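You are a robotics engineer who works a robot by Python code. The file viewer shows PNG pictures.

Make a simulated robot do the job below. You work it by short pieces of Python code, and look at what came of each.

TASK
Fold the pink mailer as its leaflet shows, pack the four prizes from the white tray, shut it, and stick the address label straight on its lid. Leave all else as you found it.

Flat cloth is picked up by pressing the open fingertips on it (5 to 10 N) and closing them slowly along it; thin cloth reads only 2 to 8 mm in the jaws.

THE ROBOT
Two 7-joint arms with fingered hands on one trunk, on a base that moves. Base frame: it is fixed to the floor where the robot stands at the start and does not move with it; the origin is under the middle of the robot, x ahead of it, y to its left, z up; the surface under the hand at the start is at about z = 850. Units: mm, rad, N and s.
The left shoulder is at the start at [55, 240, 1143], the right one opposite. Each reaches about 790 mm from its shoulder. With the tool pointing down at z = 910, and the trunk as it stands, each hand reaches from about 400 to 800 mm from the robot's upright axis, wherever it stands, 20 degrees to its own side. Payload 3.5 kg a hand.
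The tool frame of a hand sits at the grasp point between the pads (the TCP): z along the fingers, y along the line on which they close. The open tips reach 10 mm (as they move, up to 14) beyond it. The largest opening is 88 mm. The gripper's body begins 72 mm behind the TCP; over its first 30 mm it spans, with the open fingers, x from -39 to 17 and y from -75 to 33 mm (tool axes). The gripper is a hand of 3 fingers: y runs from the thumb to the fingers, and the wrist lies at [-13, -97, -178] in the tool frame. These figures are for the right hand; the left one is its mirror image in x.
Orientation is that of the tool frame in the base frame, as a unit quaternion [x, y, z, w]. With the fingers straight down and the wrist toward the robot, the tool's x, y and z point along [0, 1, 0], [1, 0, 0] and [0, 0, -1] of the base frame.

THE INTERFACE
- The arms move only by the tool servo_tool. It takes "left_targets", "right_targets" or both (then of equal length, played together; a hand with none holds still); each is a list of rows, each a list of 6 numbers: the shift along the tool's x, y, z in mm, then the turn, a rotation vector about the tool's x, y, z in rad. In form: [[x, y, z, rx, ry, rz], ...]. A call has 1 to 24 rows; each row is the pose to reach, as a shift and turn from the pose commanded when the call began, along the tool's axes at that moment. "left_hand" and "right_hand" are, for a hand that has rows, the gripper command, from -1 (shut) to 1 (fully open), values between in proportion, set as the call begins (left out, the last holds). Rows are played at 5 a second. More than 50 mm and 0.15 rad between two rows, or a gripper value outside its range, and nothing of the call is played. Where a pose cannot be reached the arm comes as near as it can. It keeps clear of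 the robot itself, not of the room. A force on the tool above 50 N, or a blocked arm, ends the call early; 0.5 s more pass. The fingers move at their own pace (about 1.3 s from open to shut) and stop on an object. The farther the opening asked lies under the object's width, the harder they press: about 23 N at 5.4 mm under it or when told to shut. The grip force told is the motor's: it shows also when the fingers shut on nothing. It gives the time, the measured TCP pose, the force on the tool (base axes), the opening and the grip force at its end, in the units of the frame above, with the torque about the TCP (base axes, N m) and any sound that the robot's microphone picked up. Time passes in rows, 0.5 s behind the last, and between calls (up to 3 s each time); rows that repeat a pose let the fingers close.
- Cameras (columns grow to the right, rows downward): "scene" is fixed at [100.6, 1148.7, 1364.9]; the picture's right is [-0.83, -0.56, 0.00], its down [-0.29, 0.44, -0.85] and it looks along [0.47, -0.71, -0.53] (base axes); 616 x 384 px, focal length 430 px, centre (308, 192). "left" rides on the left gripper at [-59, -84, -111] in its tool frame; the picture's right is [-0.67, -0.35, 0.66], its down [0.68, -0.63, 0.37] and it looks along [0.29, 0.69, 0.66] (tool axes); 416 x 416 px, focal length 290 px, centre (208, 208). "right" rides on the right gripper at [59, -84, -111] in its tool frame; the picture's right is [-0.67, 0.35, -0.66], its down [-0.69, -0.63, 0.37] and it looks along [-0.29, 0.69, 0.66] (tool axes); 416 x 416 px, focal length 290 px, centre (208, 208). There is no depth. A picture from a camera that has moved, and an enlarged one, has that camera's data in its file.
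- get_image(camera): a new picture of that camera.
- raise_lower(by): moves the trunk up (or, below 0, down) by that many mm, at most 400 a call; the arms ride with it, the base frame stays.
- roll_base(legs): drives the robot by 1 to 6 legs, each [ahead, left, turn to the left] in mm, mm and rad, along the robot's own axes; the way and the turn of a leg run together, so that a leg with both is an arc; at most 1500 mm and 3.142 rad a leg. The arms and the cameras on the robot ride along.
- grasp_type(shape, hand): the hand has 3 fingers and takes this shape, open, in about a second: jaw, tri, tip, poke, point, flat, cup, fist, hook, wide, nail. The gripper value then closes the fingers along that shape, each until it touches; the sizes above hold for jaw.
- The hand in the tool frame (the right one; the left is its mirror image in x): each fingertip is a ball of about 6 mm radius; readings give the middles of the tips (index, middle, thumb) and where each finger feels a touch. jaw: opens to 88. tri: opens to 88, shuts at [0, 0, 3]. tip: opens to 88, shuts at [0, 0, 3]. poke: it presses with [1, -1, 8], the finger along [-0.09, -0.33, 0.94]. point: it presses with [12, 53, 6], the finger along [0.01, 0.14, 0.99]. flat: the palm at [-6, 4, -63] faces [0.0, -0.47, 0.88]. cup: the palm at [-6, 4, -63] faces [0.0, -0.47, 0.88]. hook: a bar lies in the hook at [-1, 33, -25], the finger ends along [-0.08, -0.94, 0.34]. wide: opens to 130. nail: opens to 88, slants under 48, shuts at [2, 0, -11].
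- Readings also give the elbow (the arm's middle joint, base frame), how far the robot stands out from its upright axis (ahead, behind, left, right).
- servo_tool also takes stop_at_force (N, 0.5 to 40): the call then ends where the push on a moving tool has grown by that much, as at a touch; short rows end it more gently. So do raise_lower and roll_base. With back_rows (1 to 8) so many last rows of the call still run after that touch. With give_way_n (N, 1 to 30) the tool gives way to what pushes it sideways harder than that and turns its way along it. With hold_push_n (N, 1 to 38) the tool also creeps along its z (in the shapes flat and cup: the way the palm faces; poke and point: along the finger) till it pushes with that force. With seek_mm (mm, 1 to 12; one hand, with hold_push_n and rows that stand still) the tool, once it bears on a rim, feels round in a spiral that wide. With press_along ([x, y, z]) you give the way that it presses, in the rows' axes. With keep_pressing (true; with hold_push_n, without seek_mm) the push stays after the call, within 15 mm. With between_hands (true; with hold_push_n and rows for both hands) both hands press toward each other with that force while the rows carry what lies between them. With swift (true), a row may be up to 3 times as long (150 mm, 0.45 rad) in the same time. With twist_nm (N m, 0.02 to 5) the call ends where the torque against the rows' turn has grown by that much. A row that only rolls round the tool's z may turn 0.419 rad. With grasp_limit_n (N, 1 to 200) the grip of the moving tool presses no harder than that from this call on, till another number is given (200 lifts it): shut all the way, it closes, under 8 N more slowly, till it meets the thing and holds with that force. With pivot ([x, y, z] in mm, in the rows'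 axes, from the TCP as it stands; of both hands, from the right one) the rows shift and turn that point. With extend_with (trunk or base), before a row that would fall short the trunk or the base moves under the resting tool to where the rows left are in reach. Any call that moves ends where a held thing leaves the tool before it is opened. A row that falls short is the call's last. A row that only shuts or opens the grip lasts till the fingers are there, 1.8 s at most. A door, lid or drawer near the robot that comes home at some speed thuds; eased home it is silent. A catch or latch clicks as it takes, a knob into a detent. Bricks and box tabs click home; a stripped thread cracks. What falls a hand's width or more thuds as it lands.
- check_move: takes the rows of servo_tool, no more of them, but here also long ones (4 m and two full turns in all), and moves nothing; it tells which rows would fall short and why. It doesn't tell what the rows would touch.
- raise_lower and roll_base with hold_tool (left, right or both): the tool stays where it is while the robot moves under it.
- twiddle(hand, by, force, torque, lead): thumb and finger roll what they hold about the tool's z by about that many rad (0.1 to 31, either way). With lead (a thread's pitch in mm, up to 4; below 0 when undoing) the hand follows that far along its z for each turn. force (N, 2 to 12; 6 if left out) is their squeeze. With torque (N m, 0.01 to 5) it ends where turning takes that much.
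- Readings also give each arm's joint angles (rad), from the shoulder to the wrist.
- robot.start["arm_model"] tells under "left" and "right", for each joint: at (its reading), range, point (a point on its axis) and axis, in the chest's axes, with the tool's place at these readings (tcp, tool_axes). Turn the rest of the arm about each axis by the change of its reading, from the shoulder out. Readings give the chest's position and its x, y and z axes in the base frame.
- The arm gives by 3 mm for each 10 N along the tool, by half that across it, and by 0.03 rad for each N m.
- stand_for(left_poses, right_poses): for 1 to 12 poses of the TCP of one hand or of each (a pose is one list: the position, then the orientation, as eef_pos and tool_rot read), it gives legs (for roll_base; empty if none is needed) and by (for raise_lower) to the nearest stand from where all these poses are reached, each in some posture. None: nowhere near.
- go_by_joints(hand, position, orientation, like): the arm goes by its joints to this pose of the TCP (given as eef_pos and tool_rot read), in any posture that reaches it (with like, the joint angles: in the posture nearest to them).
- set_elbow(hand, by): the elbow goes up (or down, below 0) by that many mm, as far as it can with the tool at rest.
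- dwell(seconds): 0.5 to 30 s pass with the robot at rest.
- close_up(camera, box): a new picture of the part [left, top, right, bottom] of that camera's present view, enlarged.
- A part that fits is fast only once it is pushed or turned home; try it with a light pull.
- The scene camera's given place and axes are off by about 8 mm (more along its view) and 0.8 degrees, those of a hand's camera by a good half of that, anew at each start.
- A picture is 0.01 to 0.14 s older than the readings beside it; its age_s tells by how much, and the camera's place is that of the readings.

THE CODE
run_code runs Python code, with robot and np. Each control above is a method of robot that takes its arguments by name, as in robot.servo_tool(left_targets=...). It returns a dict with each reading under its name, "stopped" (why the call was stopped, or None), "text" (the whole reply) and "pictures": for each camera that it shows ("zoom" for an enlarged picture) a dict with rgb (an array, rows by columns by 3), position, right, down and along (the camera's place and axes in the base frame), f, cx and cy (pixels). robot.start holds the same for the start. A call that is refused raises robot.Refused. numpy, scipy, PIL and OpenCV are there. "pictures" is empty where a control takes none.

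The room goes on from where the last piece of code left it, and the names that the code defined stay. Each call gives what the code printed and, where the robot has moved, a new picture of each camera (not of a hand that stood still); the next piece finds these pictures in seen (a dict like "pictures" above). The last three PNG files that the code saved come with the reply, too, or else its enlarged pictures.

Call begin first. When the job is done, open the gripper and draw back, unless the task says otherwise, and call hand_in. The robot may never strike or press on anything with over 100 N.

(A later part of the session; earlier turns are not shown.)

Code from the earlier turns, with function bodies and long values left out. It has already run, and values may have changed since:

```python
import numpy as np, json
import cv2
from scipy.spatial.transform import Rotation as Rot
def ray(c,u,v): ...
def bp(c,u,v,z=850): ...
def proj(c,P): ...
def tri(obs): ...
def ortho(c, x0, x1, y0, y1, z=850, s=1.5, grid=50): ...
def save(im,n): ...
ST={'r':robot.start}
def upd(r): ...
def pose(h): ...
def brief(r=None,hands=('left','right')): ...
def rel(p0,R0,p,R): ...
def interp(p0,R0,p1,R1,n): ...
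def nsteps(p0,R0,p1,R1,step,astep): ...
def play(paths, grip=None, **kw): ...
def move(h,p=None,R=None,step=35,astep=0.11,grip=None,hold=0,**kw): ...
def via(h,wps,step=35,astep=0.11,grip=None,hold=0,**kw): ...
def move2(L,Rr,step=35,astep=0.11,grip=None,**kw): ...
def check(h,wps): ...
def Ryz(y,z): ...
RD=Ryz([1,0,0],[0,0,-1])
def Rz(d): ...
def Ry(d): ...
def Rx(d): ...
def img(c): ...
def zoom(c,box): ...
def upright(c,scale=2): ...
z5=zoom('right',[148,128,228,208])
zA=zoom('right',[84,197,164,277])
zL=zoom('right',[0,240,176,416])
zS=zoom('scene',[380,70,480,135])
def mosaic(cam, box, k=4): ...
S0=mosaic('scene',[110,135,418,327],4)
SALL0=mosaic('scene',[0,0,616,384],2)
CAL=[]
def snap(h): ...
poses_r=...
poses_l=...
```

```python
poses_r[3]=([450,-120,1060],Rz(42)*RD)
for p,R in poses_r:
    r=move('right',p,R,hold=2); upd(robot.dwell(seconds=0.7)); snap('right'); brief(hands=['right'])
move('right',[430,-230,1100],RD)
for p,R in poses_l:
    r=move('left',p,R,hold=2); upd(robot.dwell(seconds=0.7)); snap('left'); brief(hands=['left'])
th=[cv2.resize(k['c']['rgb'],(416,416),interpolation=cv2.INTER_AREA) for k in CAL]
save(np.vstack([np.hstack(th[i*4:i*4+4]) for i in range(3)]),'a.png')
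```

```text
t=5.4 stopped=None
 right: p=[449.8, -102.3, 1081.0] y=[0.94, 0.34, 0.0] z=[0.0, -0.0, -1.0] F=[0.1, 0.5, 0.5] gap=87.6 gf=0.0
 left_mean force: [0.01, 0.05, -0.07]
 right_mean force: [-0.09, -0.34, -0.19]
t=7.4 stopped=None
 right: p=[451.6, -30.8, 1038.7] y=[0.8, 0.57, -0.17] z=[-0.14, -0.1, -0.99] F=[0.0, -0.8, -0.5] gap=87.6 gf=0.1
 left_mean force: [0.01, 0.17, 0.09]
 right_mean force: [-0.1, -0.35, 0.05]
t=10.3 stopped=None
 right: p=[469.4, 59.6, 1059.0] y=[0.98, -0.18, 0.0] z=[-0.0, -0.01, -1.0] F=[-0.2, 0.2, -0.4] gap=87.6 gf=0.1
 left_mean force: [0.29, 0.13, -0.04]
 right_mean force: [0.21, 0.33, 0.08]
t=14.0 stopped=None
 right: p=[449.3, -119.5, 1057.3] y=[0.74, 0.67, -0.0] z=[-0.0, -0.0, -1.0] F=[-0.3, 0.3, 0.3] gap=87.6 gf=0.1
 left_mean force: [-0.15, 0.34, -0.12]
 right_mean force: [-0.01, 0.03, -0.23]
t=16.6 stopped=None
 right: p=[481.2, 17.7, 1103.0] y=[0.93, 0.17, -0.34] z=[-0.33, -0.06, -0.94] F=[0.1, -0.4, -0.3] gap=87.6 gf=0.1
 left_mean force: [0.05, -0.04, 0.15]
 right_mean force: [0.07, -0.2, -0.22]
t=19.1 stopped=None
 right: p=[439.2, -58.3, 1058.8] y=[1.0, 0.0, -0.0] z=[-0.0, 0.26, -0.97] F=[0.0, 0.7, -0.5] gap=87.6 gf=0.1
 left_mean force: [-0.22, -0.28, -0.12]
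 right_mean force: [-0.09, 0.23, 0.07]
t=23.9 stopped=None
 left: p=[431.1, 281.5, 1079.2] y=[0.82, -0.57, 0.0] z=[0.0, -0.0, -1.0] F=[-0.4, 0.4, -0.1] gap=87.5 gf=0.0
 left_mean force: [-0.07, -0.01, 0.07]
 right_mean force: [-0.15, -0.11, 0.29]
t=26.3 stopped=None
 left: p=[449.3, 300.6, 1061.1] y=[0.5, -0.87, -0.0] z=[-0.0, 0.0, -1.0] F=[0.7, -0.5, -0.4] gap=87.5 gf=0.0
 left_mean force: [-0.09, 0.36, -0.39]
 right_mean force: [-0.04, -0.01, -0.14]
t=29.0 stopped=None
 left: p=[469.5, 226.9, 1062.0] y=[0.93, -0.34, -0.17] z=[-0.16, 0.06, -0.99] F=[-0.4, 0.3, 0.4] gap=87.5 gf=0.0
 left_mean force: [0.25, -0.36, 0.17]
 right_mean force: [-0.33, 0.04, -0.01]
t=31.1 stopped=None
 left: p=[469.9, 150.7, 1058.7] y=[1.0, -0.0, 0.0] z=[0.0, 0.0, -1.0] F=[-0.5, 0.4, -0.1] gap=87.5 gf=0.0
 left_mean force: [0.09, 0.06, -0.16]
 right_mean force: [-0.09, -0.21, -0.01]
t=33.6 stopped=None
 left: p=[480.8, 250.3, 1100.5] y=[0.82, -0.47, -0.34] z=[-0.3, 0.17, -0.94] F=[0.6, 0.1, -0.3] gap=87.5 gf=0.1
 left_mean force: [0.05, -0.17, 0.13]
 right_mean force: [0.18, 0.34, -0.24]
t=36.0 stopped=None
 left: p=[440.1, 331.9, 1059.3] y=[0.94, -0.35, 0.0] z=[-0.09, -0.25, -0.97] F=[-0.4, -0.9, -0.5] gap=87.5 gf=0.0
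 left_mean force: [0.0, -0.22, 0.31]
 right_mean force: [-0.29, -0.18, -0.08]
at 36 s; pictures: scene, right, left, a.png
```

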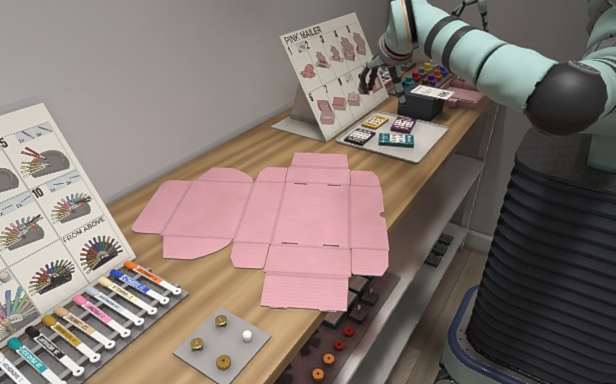

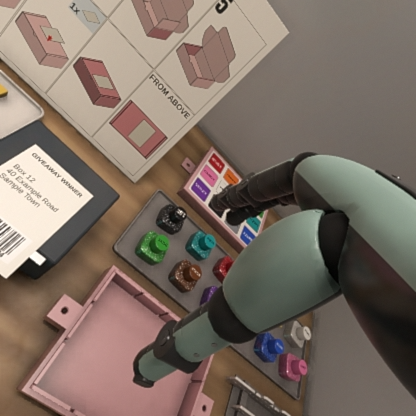

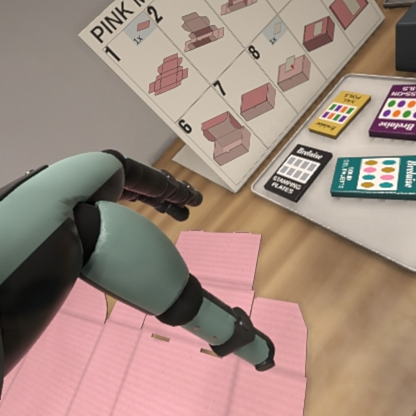

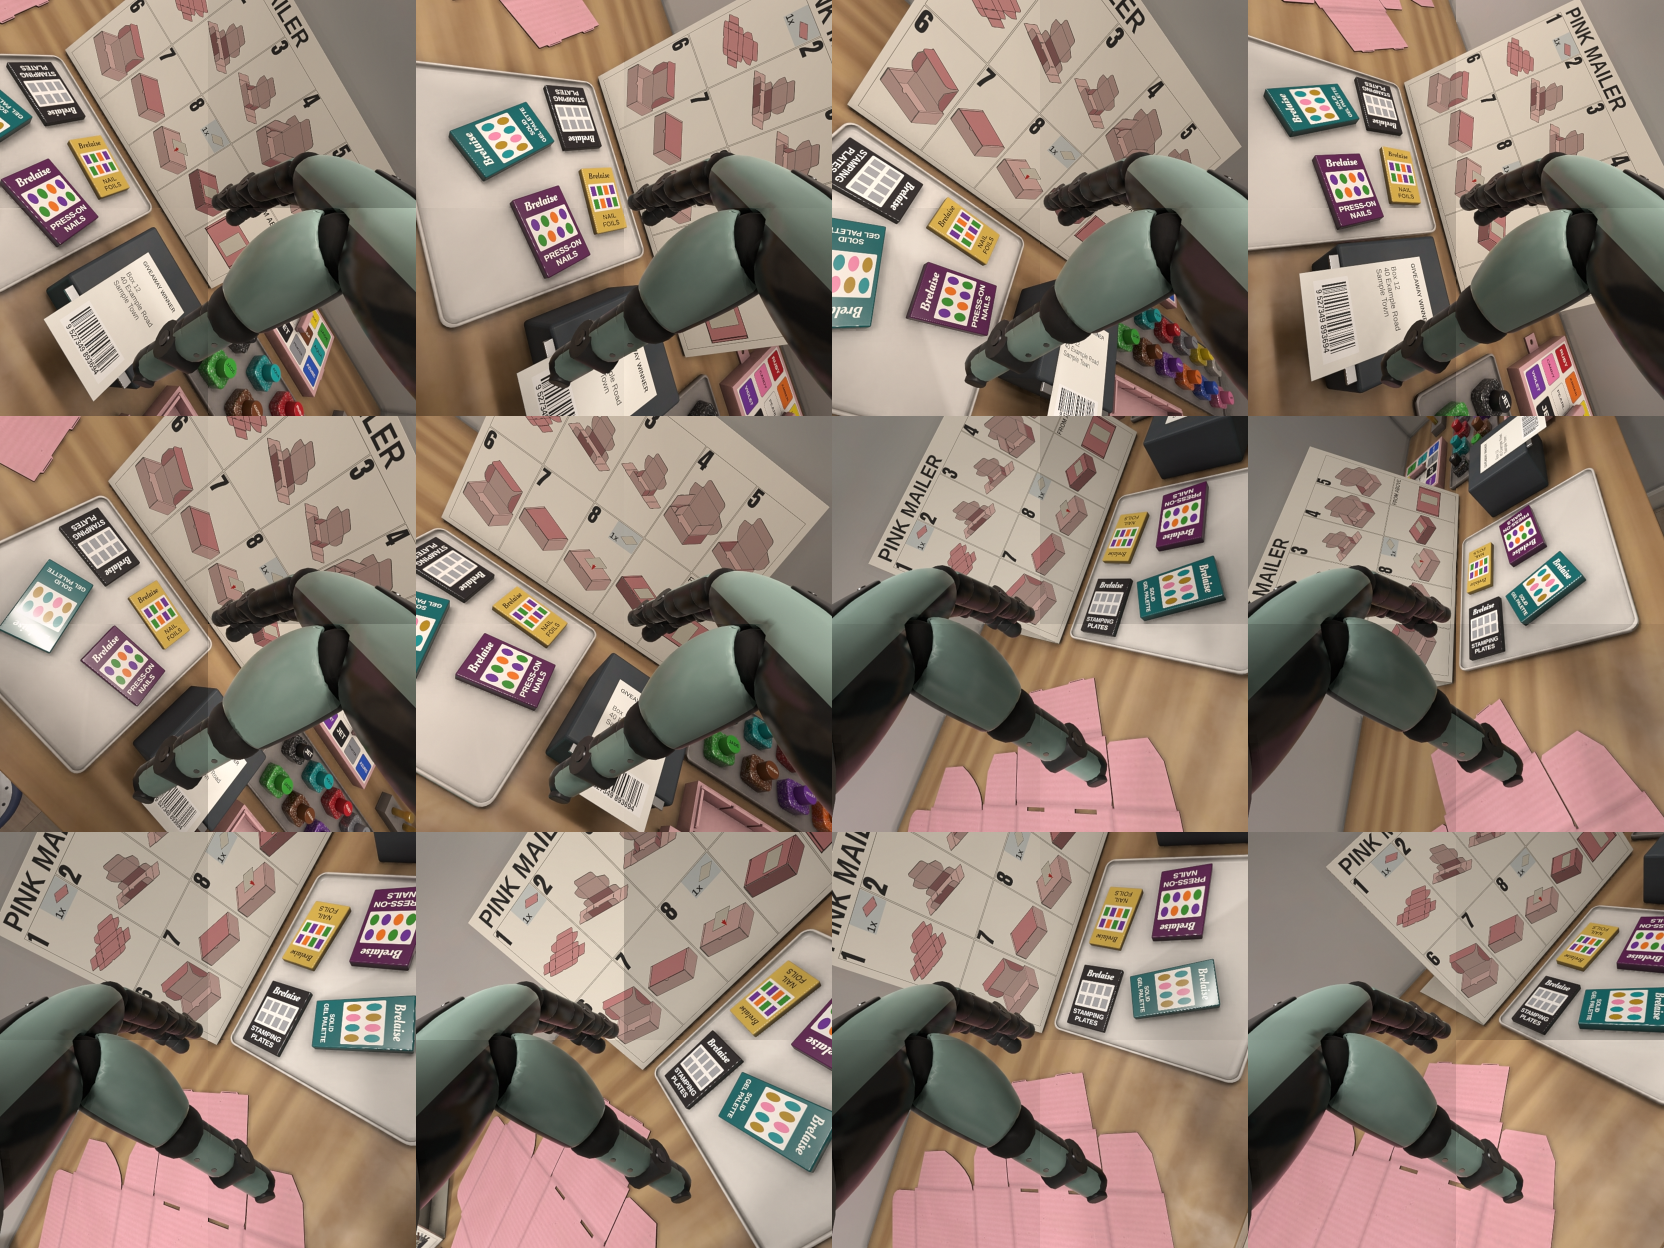

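```python
from scipy.optimize import least_squares
sift=cv2.SIFT_create(nfeatures=3000,contrastThreshold=0.02)
for k in CAL:
    g=cv2.cvtColor(k['c']['rgb'],cv2.COLOR_RGB2GRAY)
    kp,de=sift.detectAndCompute(g,None)
    k['uv']=np.array([p.pt for p in kp])+0.25; k['de']=de
def camM(c): return np.stack([c['right'],c['down'],c['along']],1)
def corr(c,x):
    M=camM(c); M2=M@Rot.from_rotvec(x[3:6]).as_matrix()
    d=dict(c); d['position']=c['position']+M@x[:3]; d['right'],d['down'],d['along']=M2.T
    return d
def rays(c,uv):
    d=c['along'][None]+c['right'][None]*((uv[:,0]-c['cx'])/c['f'])[:,None]+c['down'][None]*((uv[:,1]-c['cy'])/c['f'])[:,None]
    return d/np.linalg.norm(d,axis=1)[:,None]
def pairres(c1,uv1,c2,uv2):
    d1=rays(c1,uv1);d2=rays(c2,uv2);n=np.cross(d1,d2);nn=np.linalg.norm(n,axis=1);b=c2['position']-c1['position']
    dist=(n@b)/nn
    t1=np.einsum('ij,ij->i',np.cross(b[None],d2),n)/nn**2
    t2=np.einsum('ij,ij->i',np.cross(b[None],d1),n)/nn**2
    return dist,t1,t2,c1['position']+d1*t1[:,None]
bf=cv2.BFMatcher()
PAIRS=[]
for i in range(12):
    for j in range(i+1,12):
        m=bf.knnMatch(CAL[i]['de'],CAL[j]['de'],k=2)
        m=[a for a,b in m if a.distance<0.7*b.distance]
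        u1=CAL[i]['uv'][[a.queryIdx for a in m]];u2=CAL[j]['uv'][[a.trainIdx for a in m]]
        if len(m)<8: continue
        d,t1,t2,P=pairres(CAL[i]['c'],u1,CAL[j]['c'],u2)
        ok=(np.abs(d)<15)&(t1>200)&(t2>200)&(P[:,2]>820)&(P[:,2]<1150)&(P[:,0]<900)&(np.linalg.norm(u1-u2,axis=1)>4)
        if ok.sum()>8: PAIRS.append((i,j,u1[ok],u2[ok]))
print(len(PAIRS),sum(len(p[2]) for p in PAIRS))
def resid(x):
    cs=[corr(k['c'],x[:6] if k['h']=='left' else x[6:12]) for k in CAL]
    out=[]
    for i,j,u1,u2 in PAIRS:
        d,t1,t2,P=pairres(cs[i],u1,cs[j],u2); out.append(d/np.hypot(t1,t2)*500)
    return np.concatenate(out+[x[:3]/5,x[3:6]/0.01,x[6:9]/5,x[9:12]/0.01])
print(np.median(np.abs(resid(np.zeros(12)))))
sol=least_squares(resid,np.zeros(12),loss='cauchy',f_scale=0.5,x_scale=[1,1,1,.003,.003,.003]*2)
print(np.median(np.abs(sol.fun)))
print(sol.x[:3],np.degrees(sol.x[3:6]).round(2).tolist(),sol.x[6:9],np.degrees(sol.x[9:12]).round(2).tolist())
```

```text
66 12565
1.088411000250402
0.42727747342372174
[-0.7  0.9 -5.8] [0.08, 0.12, -0.37] [ 0.3 -3.1  0.9] [-0.14, -0.31, 0.37]
at 36 s; pictures: none, as the robot has not moved
```

```python
def resid2(x):
    cs=[corr(corr(k['c'],x[:6] if k['h']=='left' else x[6:12]),x[12+6*i:18+6*i]) for i,k in enumerate(CAL)]
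    out=[]
    for i,j,u1,u2 in PAIRS:
        s=slice(None,None,max(1,len(u1)//60))
        d,t1,t2,P=pairres(cs[i],u1[s],cs[j],u2[s]); out.append(d/np.hypot(t1,t2)*500)
    e=x[12:].reshape(-1,6)
    return np.concatenate(out+[x[:3]/3*.3,x[3:6]/0.008*.3,x[6:9]/3*.3,x[9:12]/0.008*.3,(e[:,:3]/0.4*.3).ravel(),(e[:,3:]/0.0015*.3).ravel()])
x0=np.concatenate([sol.x,np.zeros(72)])
sol2=least_squares(resid2,x0,loss='soft_l1',f_scale=0.5,x_scale=[1,1,1,.003,.003,.003]*14,max_nfev=30)
print(np.median(np.abs(sol2.fun)))
x=sol2.x
print(x[:3],np.degrees(x[3:6]).round(2).tolist(),x[6:9],np.degrees(x[9:12]).round(2).tolist())
print(x[12:].reshape(-1,6)*[1,1,1,1000,1000,1000])
CX={'left':x[:6].copy(),'right':x[6:12].copy(),'scene':np.zeros(6)}
CS=[corr(corr(k['c'],CX[k['h']]),x[12+6*i:18+6*i]) for i,k in enumerate(CAL)]
save(np.hstack([ortho(CS[i],380,720,200,500,z=853,s=2) for i in (8,10,11)]),'a.png')
```

```text
0.16351619046275184
[ 2.   0.4 -5.9] [-0.04, -0.14, -0.44] [3. 0. 1.] [0.22, -0.72, 0.21]
[[ 0.  -0.3  0.7  0.4  0.7 -0.2]
 [ 0.2  0.  -1.7 -1.1 -1.2 -1. ]
 [-2.3  0.3  1.4  3.3  3.8  1.4]
 [ 1.5 -0.2 -1.1 -2.4 -3.2  0.9]
 [-0.   0.1 -0.2  0.2  1.7 -0. ]
 [-0.1  0.1  0.4  0.4 -1.8 -0.8]
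 [-0.6 -0.5 -0.9 -0.8  2.5  0.7]
 [-0.2  0.1 -0.1 -0.1  1.   1. ]
 [ 1.9  1.4  1.4  4.3 -6.2 -1.4]
 [ 1.   1.4 -0.   2.3 -1.2 -1.2]
 [ 0.  -0.6  0.8 -1.3 -0.2 -0. ]
 [-1.  -0.7 -1.1 -3.1  0.9  0.5]]
at 36 s; pictures: a.png
```

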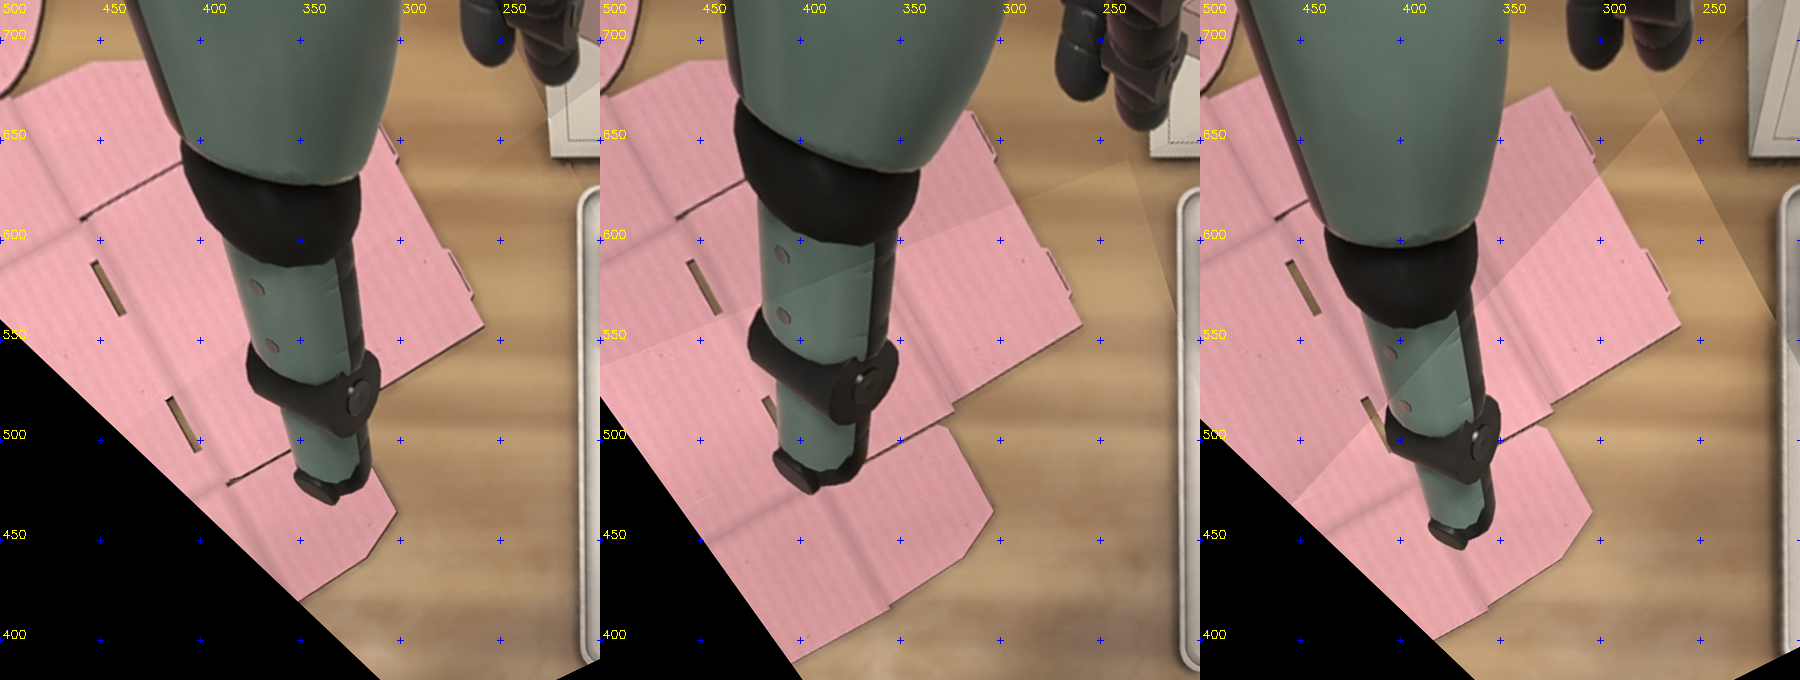

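```python
def cam(h,c=None):
    c=c or img(h); return corr(c,CX[h])
R=Rz(70)*Ry(25)*RD
print(check('left',[([300,520,1120],R)]))
move('left',[300,520,1120],R); brief()
```

```text
every row is in reach
left fingertips at the last pose, as now bent (base frame): [[317.0, 557.0, 1099.0], [304.0, 563.0, 1098.0], [282.0, 475.0, 1141.0]]
t=40.1 stopped=None
 left: p=[297.6, 516.9, 1122.8] y=[0.31, 0.85, -0.42] z=[-0.15, -0.39, -0.91] F=[-0.4, 1.2, -0.2] gap=87.5 gf=0.1
 right: p=[429.4, -229.3, 1102.4] y=[1.0, -0.0, -0.0] z=[-0.0, -0.0, -1.0] F=[0.8, -0.5, 0.2] gap=87.5 gf=0.1
 left joints allow a turn about the tool's z of: [1.571, -0.349]
at 40 s; pictures: scene, left
```

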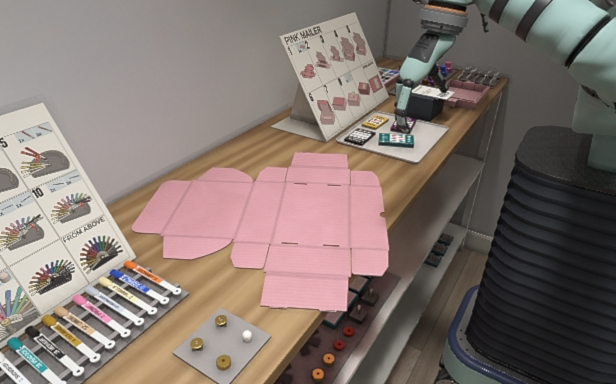

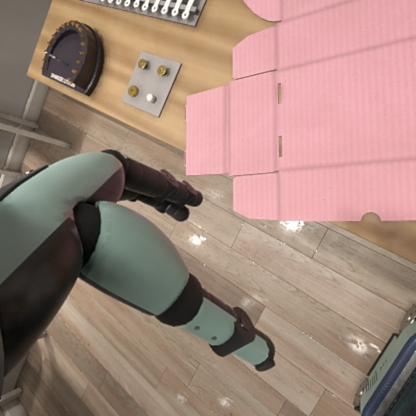

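```python
c=cam('left')
for uv in [(10,130),(70,150),(20,390),(10,350),(100,410),(355,375),(415,300)]: print(uv,bp(c,*uv,z=0))
def hi(h,k=2): return corr(mosaic(h,[0,0,416,416],k),CX[h])
B1=hi('left')
move('left',[430,520,1150],Rz(30)*Ry(25)*RD,hold=2); upd(robot.dwell(seconds=0.7)); brief(hands=['left'])
B2=hi('left')
save(ortho(B1,280,900,220,850,z=853,s=1.6),'a.png')
save(ortho(B2,280,900,220,850,z=853,s=1.6),'b.png')
```

```text
(10, 130) [-125.8 2907.2    0. ]
(70, 150) [  -2.  2174.7    0. ]
(20, 390) [-1615.1  1757.5     0. ]
(10, 350) [-1473.5  1994.1     0. ]
(100, 410) [-1189.   1134.5     0. ]
(355, 375) [-142.   221.8    0. ]
(415, 300) [214.2 191.8   0. ]
t=42.9 stopped=None
 left: p=[428.8, 519.7, 1149.2] y=[0.78, 0.46, -0.42] z=[-0.36, -0.21, -0.91] F=[0.4, 1.2, 0.9] gap=87.5 gf=0.1
 left_mean force: [-0.26, 0.28, 0.38]
 right_mean force: [0.07, -0.08, 0.05]
at 43 s; pictures: scene, left, a.png, b.png
```

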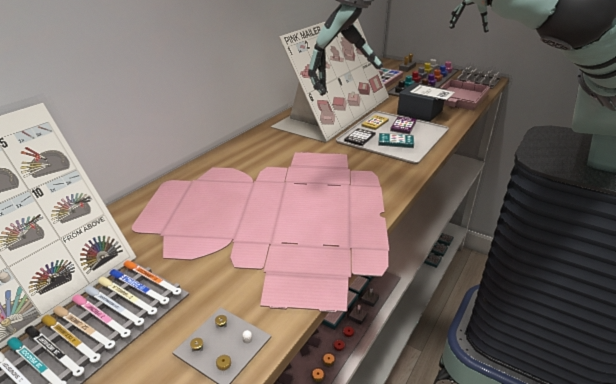

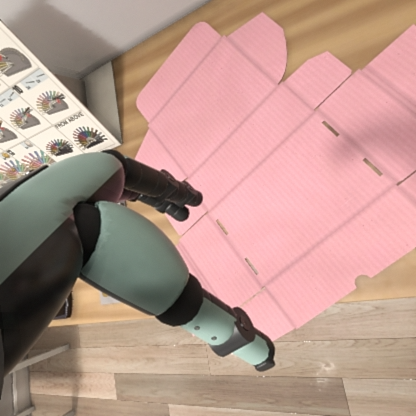

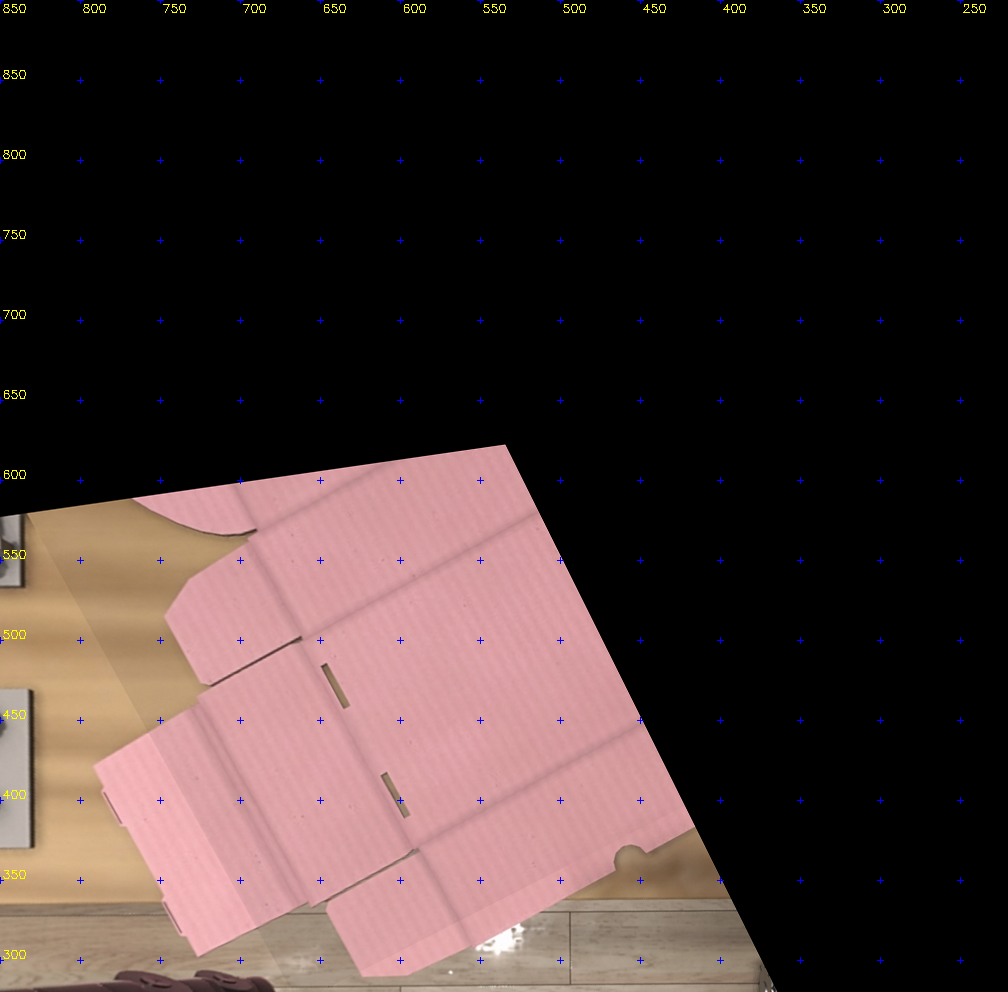

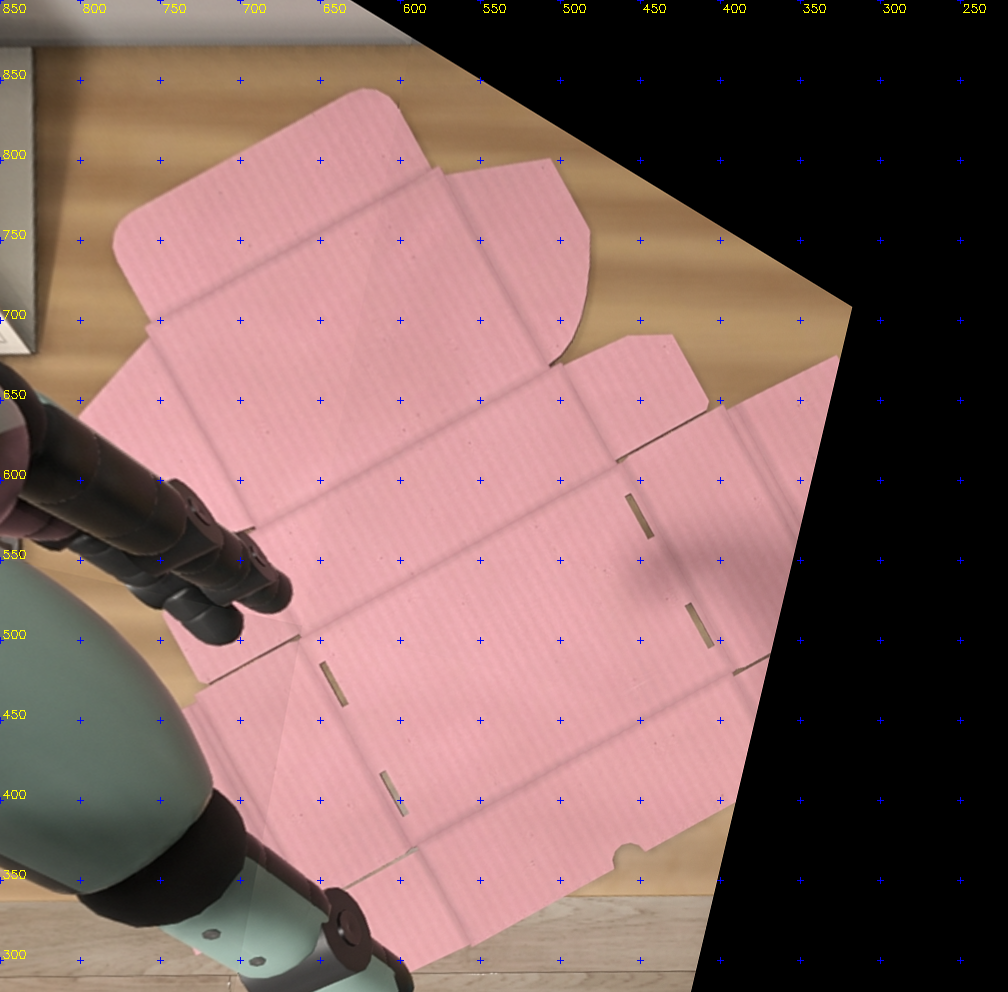

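```python
cor=[((421.3,791.3),(601,683)),((302.5,726.3),(946,703)),((290,623.8),(1088,562)),((514.4,747.5),(497,530)),((471.3,640.6),(719,433)),((403.1,603.1),(884,442)),
((577.5,450.6),(761,195)),((509.4,413.1),(896,201)),((801.3,505.6),(411,130)),((755,481.3),(492,134)),((795.6,574.4),(330,181)),((696.3,758.8),(202,401)),((677.5,327.5),(739,70)),((557,258),(948,78)),((464,301.5),(1047,146))]
W=np.array([[a[0],a[1],853] for a,b in cor]);U=np.array([b for a,b in cor],float)
# leaflet's top corners by the hand cameras
Pa,ra=tri([(CS[11],2*(1326-1248),2*(866-832)),(CS[9],2*(468-416),2*(931-832)),(CS[6],2*(868-832),2*(561-416))]);print(Pa,ra)
def rs(x):
    c=corr(S0,x); c2=corr(SALL0,x)
    return np.concatenate([(proj(c,W)-U).ravel(),(proj(c2,Pa)-[559,72]),x[:3]/8,x[3:]/0.014])
s=least_squares(rs,np.zeros(6),x_scale=[1,1,1,.002,.002,.002]);print(s.x[:3],np.degrees(s.x[3:]),s.fun)
CX['scene']=s.x
def lortho(c,o,th,v0,v1,u0,u1,z=853,s=2,grid=50):
    Rm=Rz(-th).as_matrix(); d=dict(c)
    d['position']=Rm@(c['position']-[o[0],o[1],0])
    for k in('right','down','along'): d[k]=Rm@c[k]
    return ortho(d,v0,v1,u0,u1,z=z,s=s,grid=grid)
save(lortho(corr(S0,CX['scene']),(490.3,526.9),29,-170,380,-300,300,s=2.5,grid=25),'a.png')
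```

```text
[ 771.7  227.2 1116.7] [np.float64(2.327659412316514), np.float64(3.922981607708501), np.float64(3.629658792074408)]
[ 1.  -2.6 -7.2] [-0.7  0.7  0.3] [ 2.3 -1.6 -0.6 -0.8 -1.9 -0.7  2.   0.2  0.3  1.9  0.2  1.1 -2.4  0.7 -3.   0.1 -3.1  0.8 -0.9  0.9  2.3  0.3 -3.6  1.5 -1.4  0.6  2.  -1.7  2.8
 -3.5 10.7  0.9  0.1 -0.3 -0.9 -0.8  0.9  0.4]
at 43 s; pictures: a.png
```

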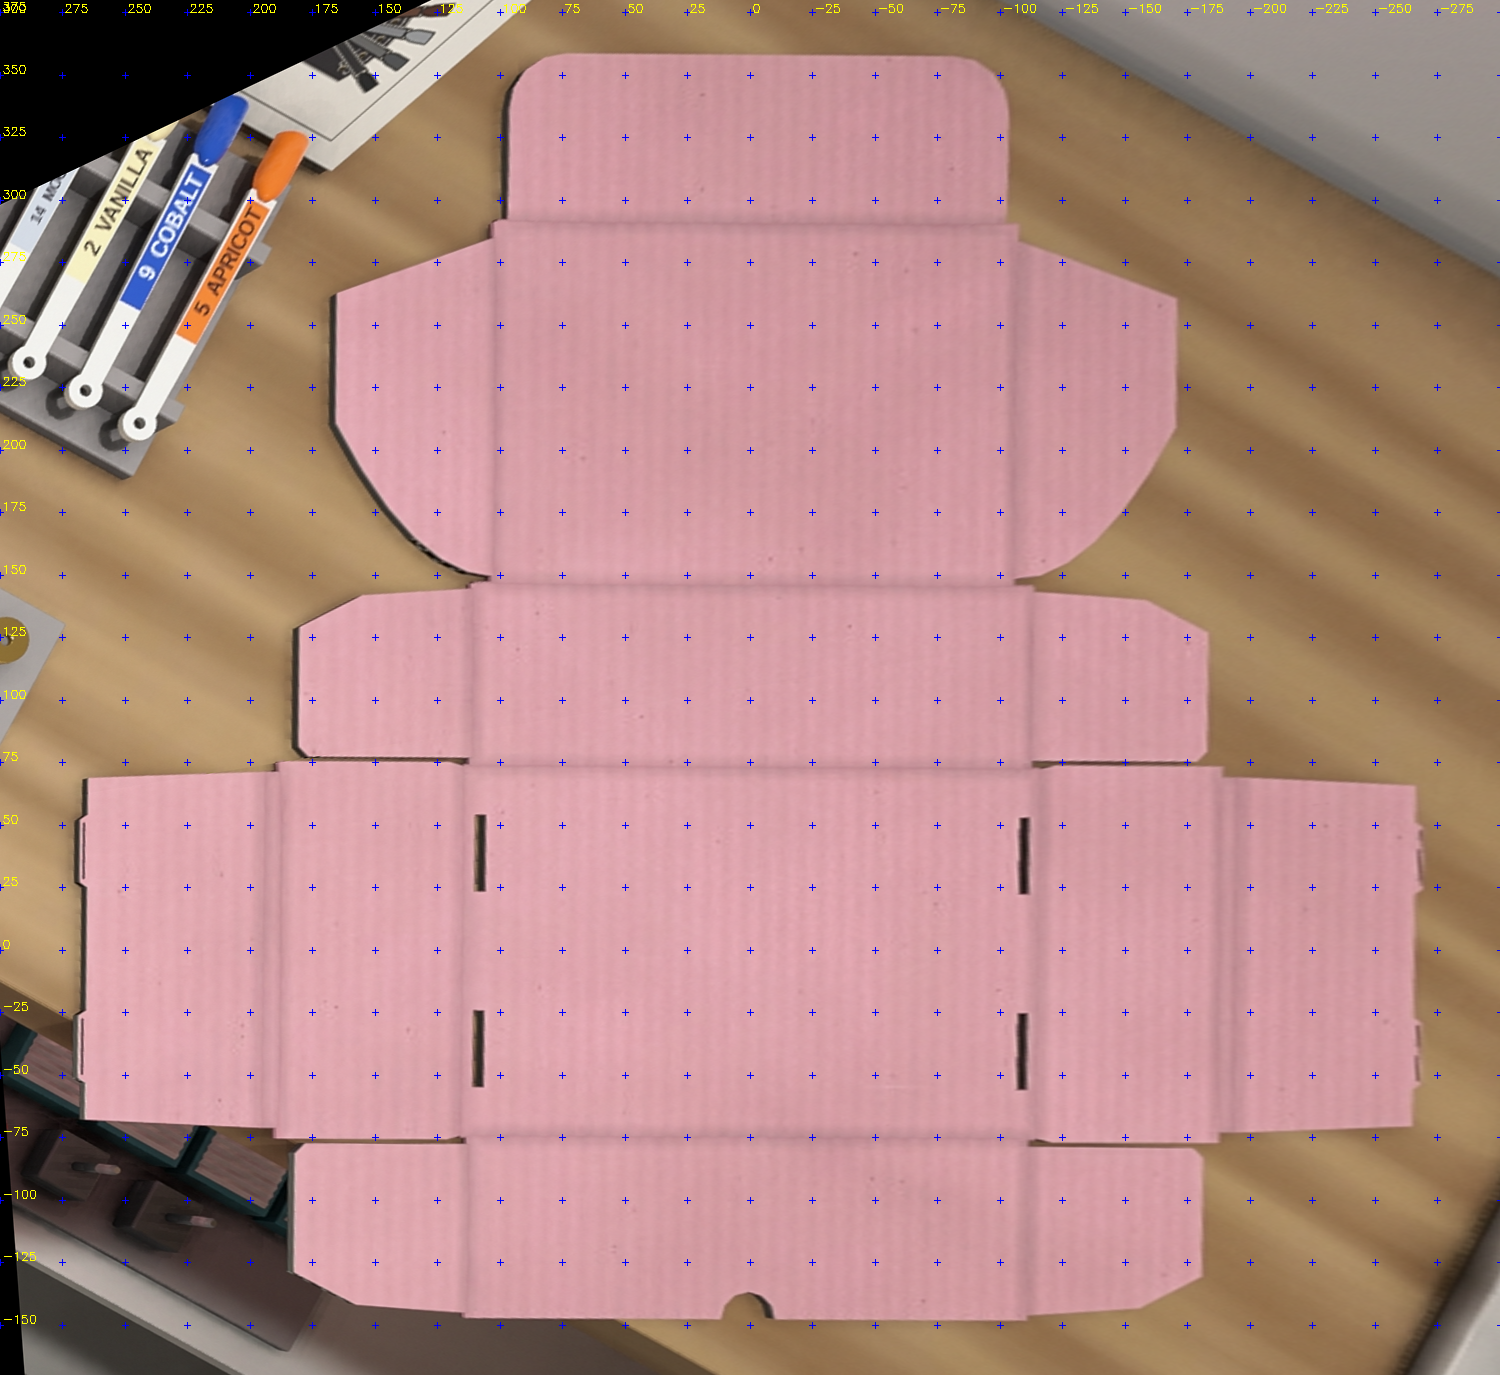

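```python
move2(([450,240,1100],RD),([450,-240,1100],RD))
r=upd(robot.roll_base(legs=[[-120,0,0],[0,518,0]])); brief(); print(r['robot x, y, heading'], r['stands out'])
for h in('left','right'): print(r[h+'_joint angles'],r[h+'_elbow'])
```

```text
t=50.1 stopped=None
 left: p=[322.8, 756.7, 1100.8] y=[1.0, 0.01, -0.0] z=[-0.0, -0.0, -1.0] F=[-0.4, 0.8, 0.4] gap=87.5 gf=0.1
 right: p=[325.4, 275.8, 1098.4] y=[1.0, 0.02, 0.0] z=[0.0, 0.0, -1.0] F=[-0.5, -0.5, 0.8] gap=87.5 gf=0.1
[-129.2, 509.9, 0.014] [517.0, 247.0, 542.0, 560.0]
[-0.682, 2.264, 1.129, 2.107, 1.892, -1.258, 1.456] [27.9, 977.3, 1306.5]
[1.902, 1.604, -1.396, 2.279, -2.169, 1.494, -2.402] [69.7, 21.0, 1272.9]
at 50 s; pictures: scene, right, left
```

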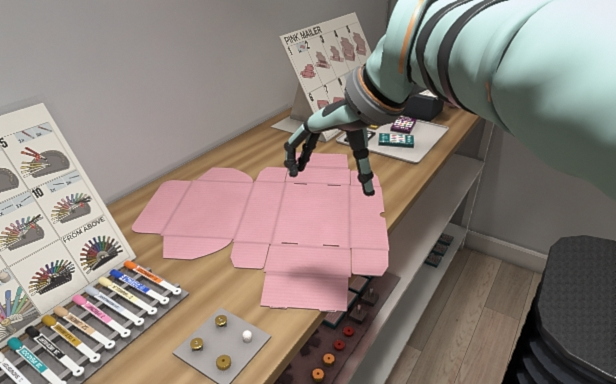

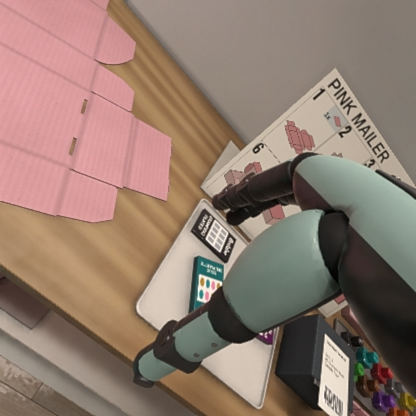

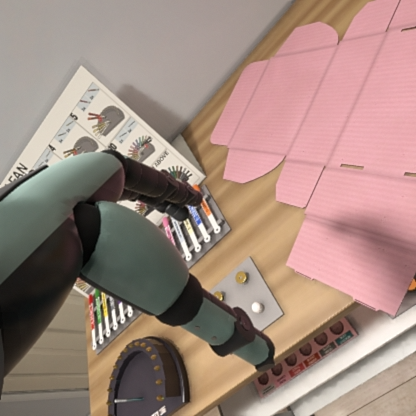

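```python
BOX=dict(o=np.array([490.3,526.9,852.]),th=28.7,front=0,back=0,lid=0,tuck=0,wingL=0,wingR=0,eFL=0,eFR=0,eBL=0,eBR=0,sL=0,sR=0,s2L=0,s2R=0,iL=0,iR=0)
def T(R=None,t=(0,0,0)):
    M=np.eye(4); M[:3,3]=t
    if R is not None: M[:3,:3]=R.as_matrix()
    return M
def panels(B):
    F={};Q={}
    b=T(Rz(B['th']),B['o']); F['base']=b; Q['base']=[(-74,-114.5),(74,-114.5),(74,114.5),(-74,114.5)]
    def hinge(par,at,az,ang): return par@T(Rz(az),(at[0],at[1],0))@T(Ry(-ang))
    F['front']=hinge(b,(-74,0),180,B['front']);Q['front']=[(0,-112.5),(73,-112.5),(73,-10),(63,0),(73,10),(73,112.5),(0,112.5)]
    F['back']=hinge(b,(74,0),0,B['back']);Q['back']=[(0,-112.5),(72,-112.5),(72,112.5),(0,112.5)]
    def ear(s): return [(0,s*3),(66,s*3),(70,s*7),(70,s*54),(44,s*67),(0,s*70)]
    F['eFL']=hinge(F['front'],(0,-112.5),-90,B['eFL']);Q['eFL']=ear(1)
    F['eFR']=hinge(F['front'],(0,112.5),90,B['eFR']);Q['eFR']=ear(-1)
    F['eBL']=hinge(F['back'],(0,112.5),90,B['eBL']);Q['eBL']=ear(-1)
    F['eBR']=hinge(F['back'],(0,-112.5),-90,B['eBR']);Q['eBR']=ear(1)
    F['lid']=hinge(F['back'],(72,0),0,B['lid']);Q['lid']=[(0,-105),(144,-105),(144,105),(0,105)]
    F['tuck']=hinge(F['lid'],(144,0),0,B['tuck']);Q['tuck']=[(0,-100),(50,-100),(63,-94),(68,-80),(68,80),(63,94),(50,100),(0,100)]
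    def wing(s): return [(0,s*3),(11,s*4),(25,s*13),(42,s*31),(63,s*63),(63,s*115),(0,s*138)]
    F['wingL']=hinge(F['lid'],(0,105),90,B['wingL']);Q['wingL']=wing(-1)
    F['wingR']=hinge(F['lid'],(0,-105),-90,B['wingR']);Q['wingR']=wing(1)
    for n,s in(('L',1),('R',-1)):
        F['s'+n]=hinge(b,(0,s*114.5),90*s,B['s'+n]);Q['s'+n]=[(0,-75),(74.5,-75),(74.5,75),(0,75)]
        F['s2'+n]=hinge(F['s'+n],(74.5,0),0,B['s2'+n]);Q['s2'+n]=[(0,-72),(6,-72),(6,72),(0,72)]
        F['i'+n]=hinge(F['s2'+n],(6,0),0,B['i'+n]);Q['i'+n]=[(0,-72),(70.5,-68),(70.5,68),(0,72)]
        for m,t in(('F',-1),('B',1)):
            F['slot'+n+m]=b;Q['slot'+n+m]=[(t*24,s*107),(t*54,s*107),(t*54,s*111),(t*24,s*111)]
    return F,Q
def pt(B,name,a,b,c=0):
    return (panels(B)[0][name]@[a,b,c,1])[:3]
def overlay(c,B=None,k=1,pts=(),col=(0,255,0),only=None):
    B=B or BOX
    im=cv2.resize(c['rgb'],None,fx=k,fy=k,interpolation=cv2.INTER_CUBIC) if k!=1 else c['rgb'].copy()
    F,Q=panels(B)
    for n in F:
        if only is not None and n not in only: continue
        P=np.array([(F[n]@[a,b,0,1])[:3] for a,b in Q[n]])
        if (((P-c['position'])@c['along'])<20).any(): continue
        uv=(proj(c,P)*k-0.5)*16
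        cv2.polylines(im,[uv.astype(np.int32)],True,col,1,cv2.LINE_AA,4)
    for P in pts:
        if (P-c['position'])@c['along']<10: continue
        u=proj(c,P)*k; cv2.circle(im,(int(u[0]),int(u[1])),max(2,int(6*c['f']*k/((P-c['position'])@c['along']))),(255,255,0),1,cv2.LINE_AA)
    return im
def tips(h):
    p,R=pose(h); return p+R.apply(np.array(ST['r'][h+'_fingertips']))
def zc(h,box): return corr(zoom(h,box),CX[h])
save(np.hstack([overlay(cam('left'),k=2,pts=tips('left')),overlay(cam('right'),k=2,pts=tips('right'))]),'a.png')
save(overlay(cam('scene'),k=2,pts=tips('left')),'b.png')
ims=[]
for sh,g in [('poke',None),('point',None),('nail',0.0),('nail',-1),('tip',-1),('jaw',-1)]:
    upd(robot.grasp_type(shape=sh,hand='left'))
    if g is not None: move('left',grip=g,hold=6)
    print(sh,ST['r']['left_fingertips'],ST['r']['left_finger_gap'])
    z=zc('scene',[250,90,430,202]); ims.append(overlay(z,pts=tips('left'),only=[]))
save(np.vstack([np.hstack(ims[:3]),np.hstack(ims[3:])]),'c.png')
```

```text
poke [[-1.6, 4.3, 4.0], [7.0, -2.6, -36.9], [-9.5, 1.8, -30.5]] 0.1
point [[-11.4, 53.7, -0.7], [7.2, -5.6, -44.7], [-16.6, 28.4, -23.1]] 80.7
nail [[-1.1, 28.8, -11.1], [7.2, -2.8, -39.6], [-0.8, -28.9, -11.4]] 43.7
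nail [[-3.9, 1.7, -11.7], [7.2, -2.3, -48.3], [-0.8, -5.0, -11.8]] 0.0
tip [[-2.2, 3.8, 2.5], [6.9, -3.2, -40.4], [0.9, -2.3, 1.6]] 0.0
jaw [[-4.9, -2.0, 2.0], [8.3, 0.9, 2.4], [0.7, -0.2, 0.4]] 0.0
at 76 s; pictures: scene, left, a.png, b.png, c.png
```

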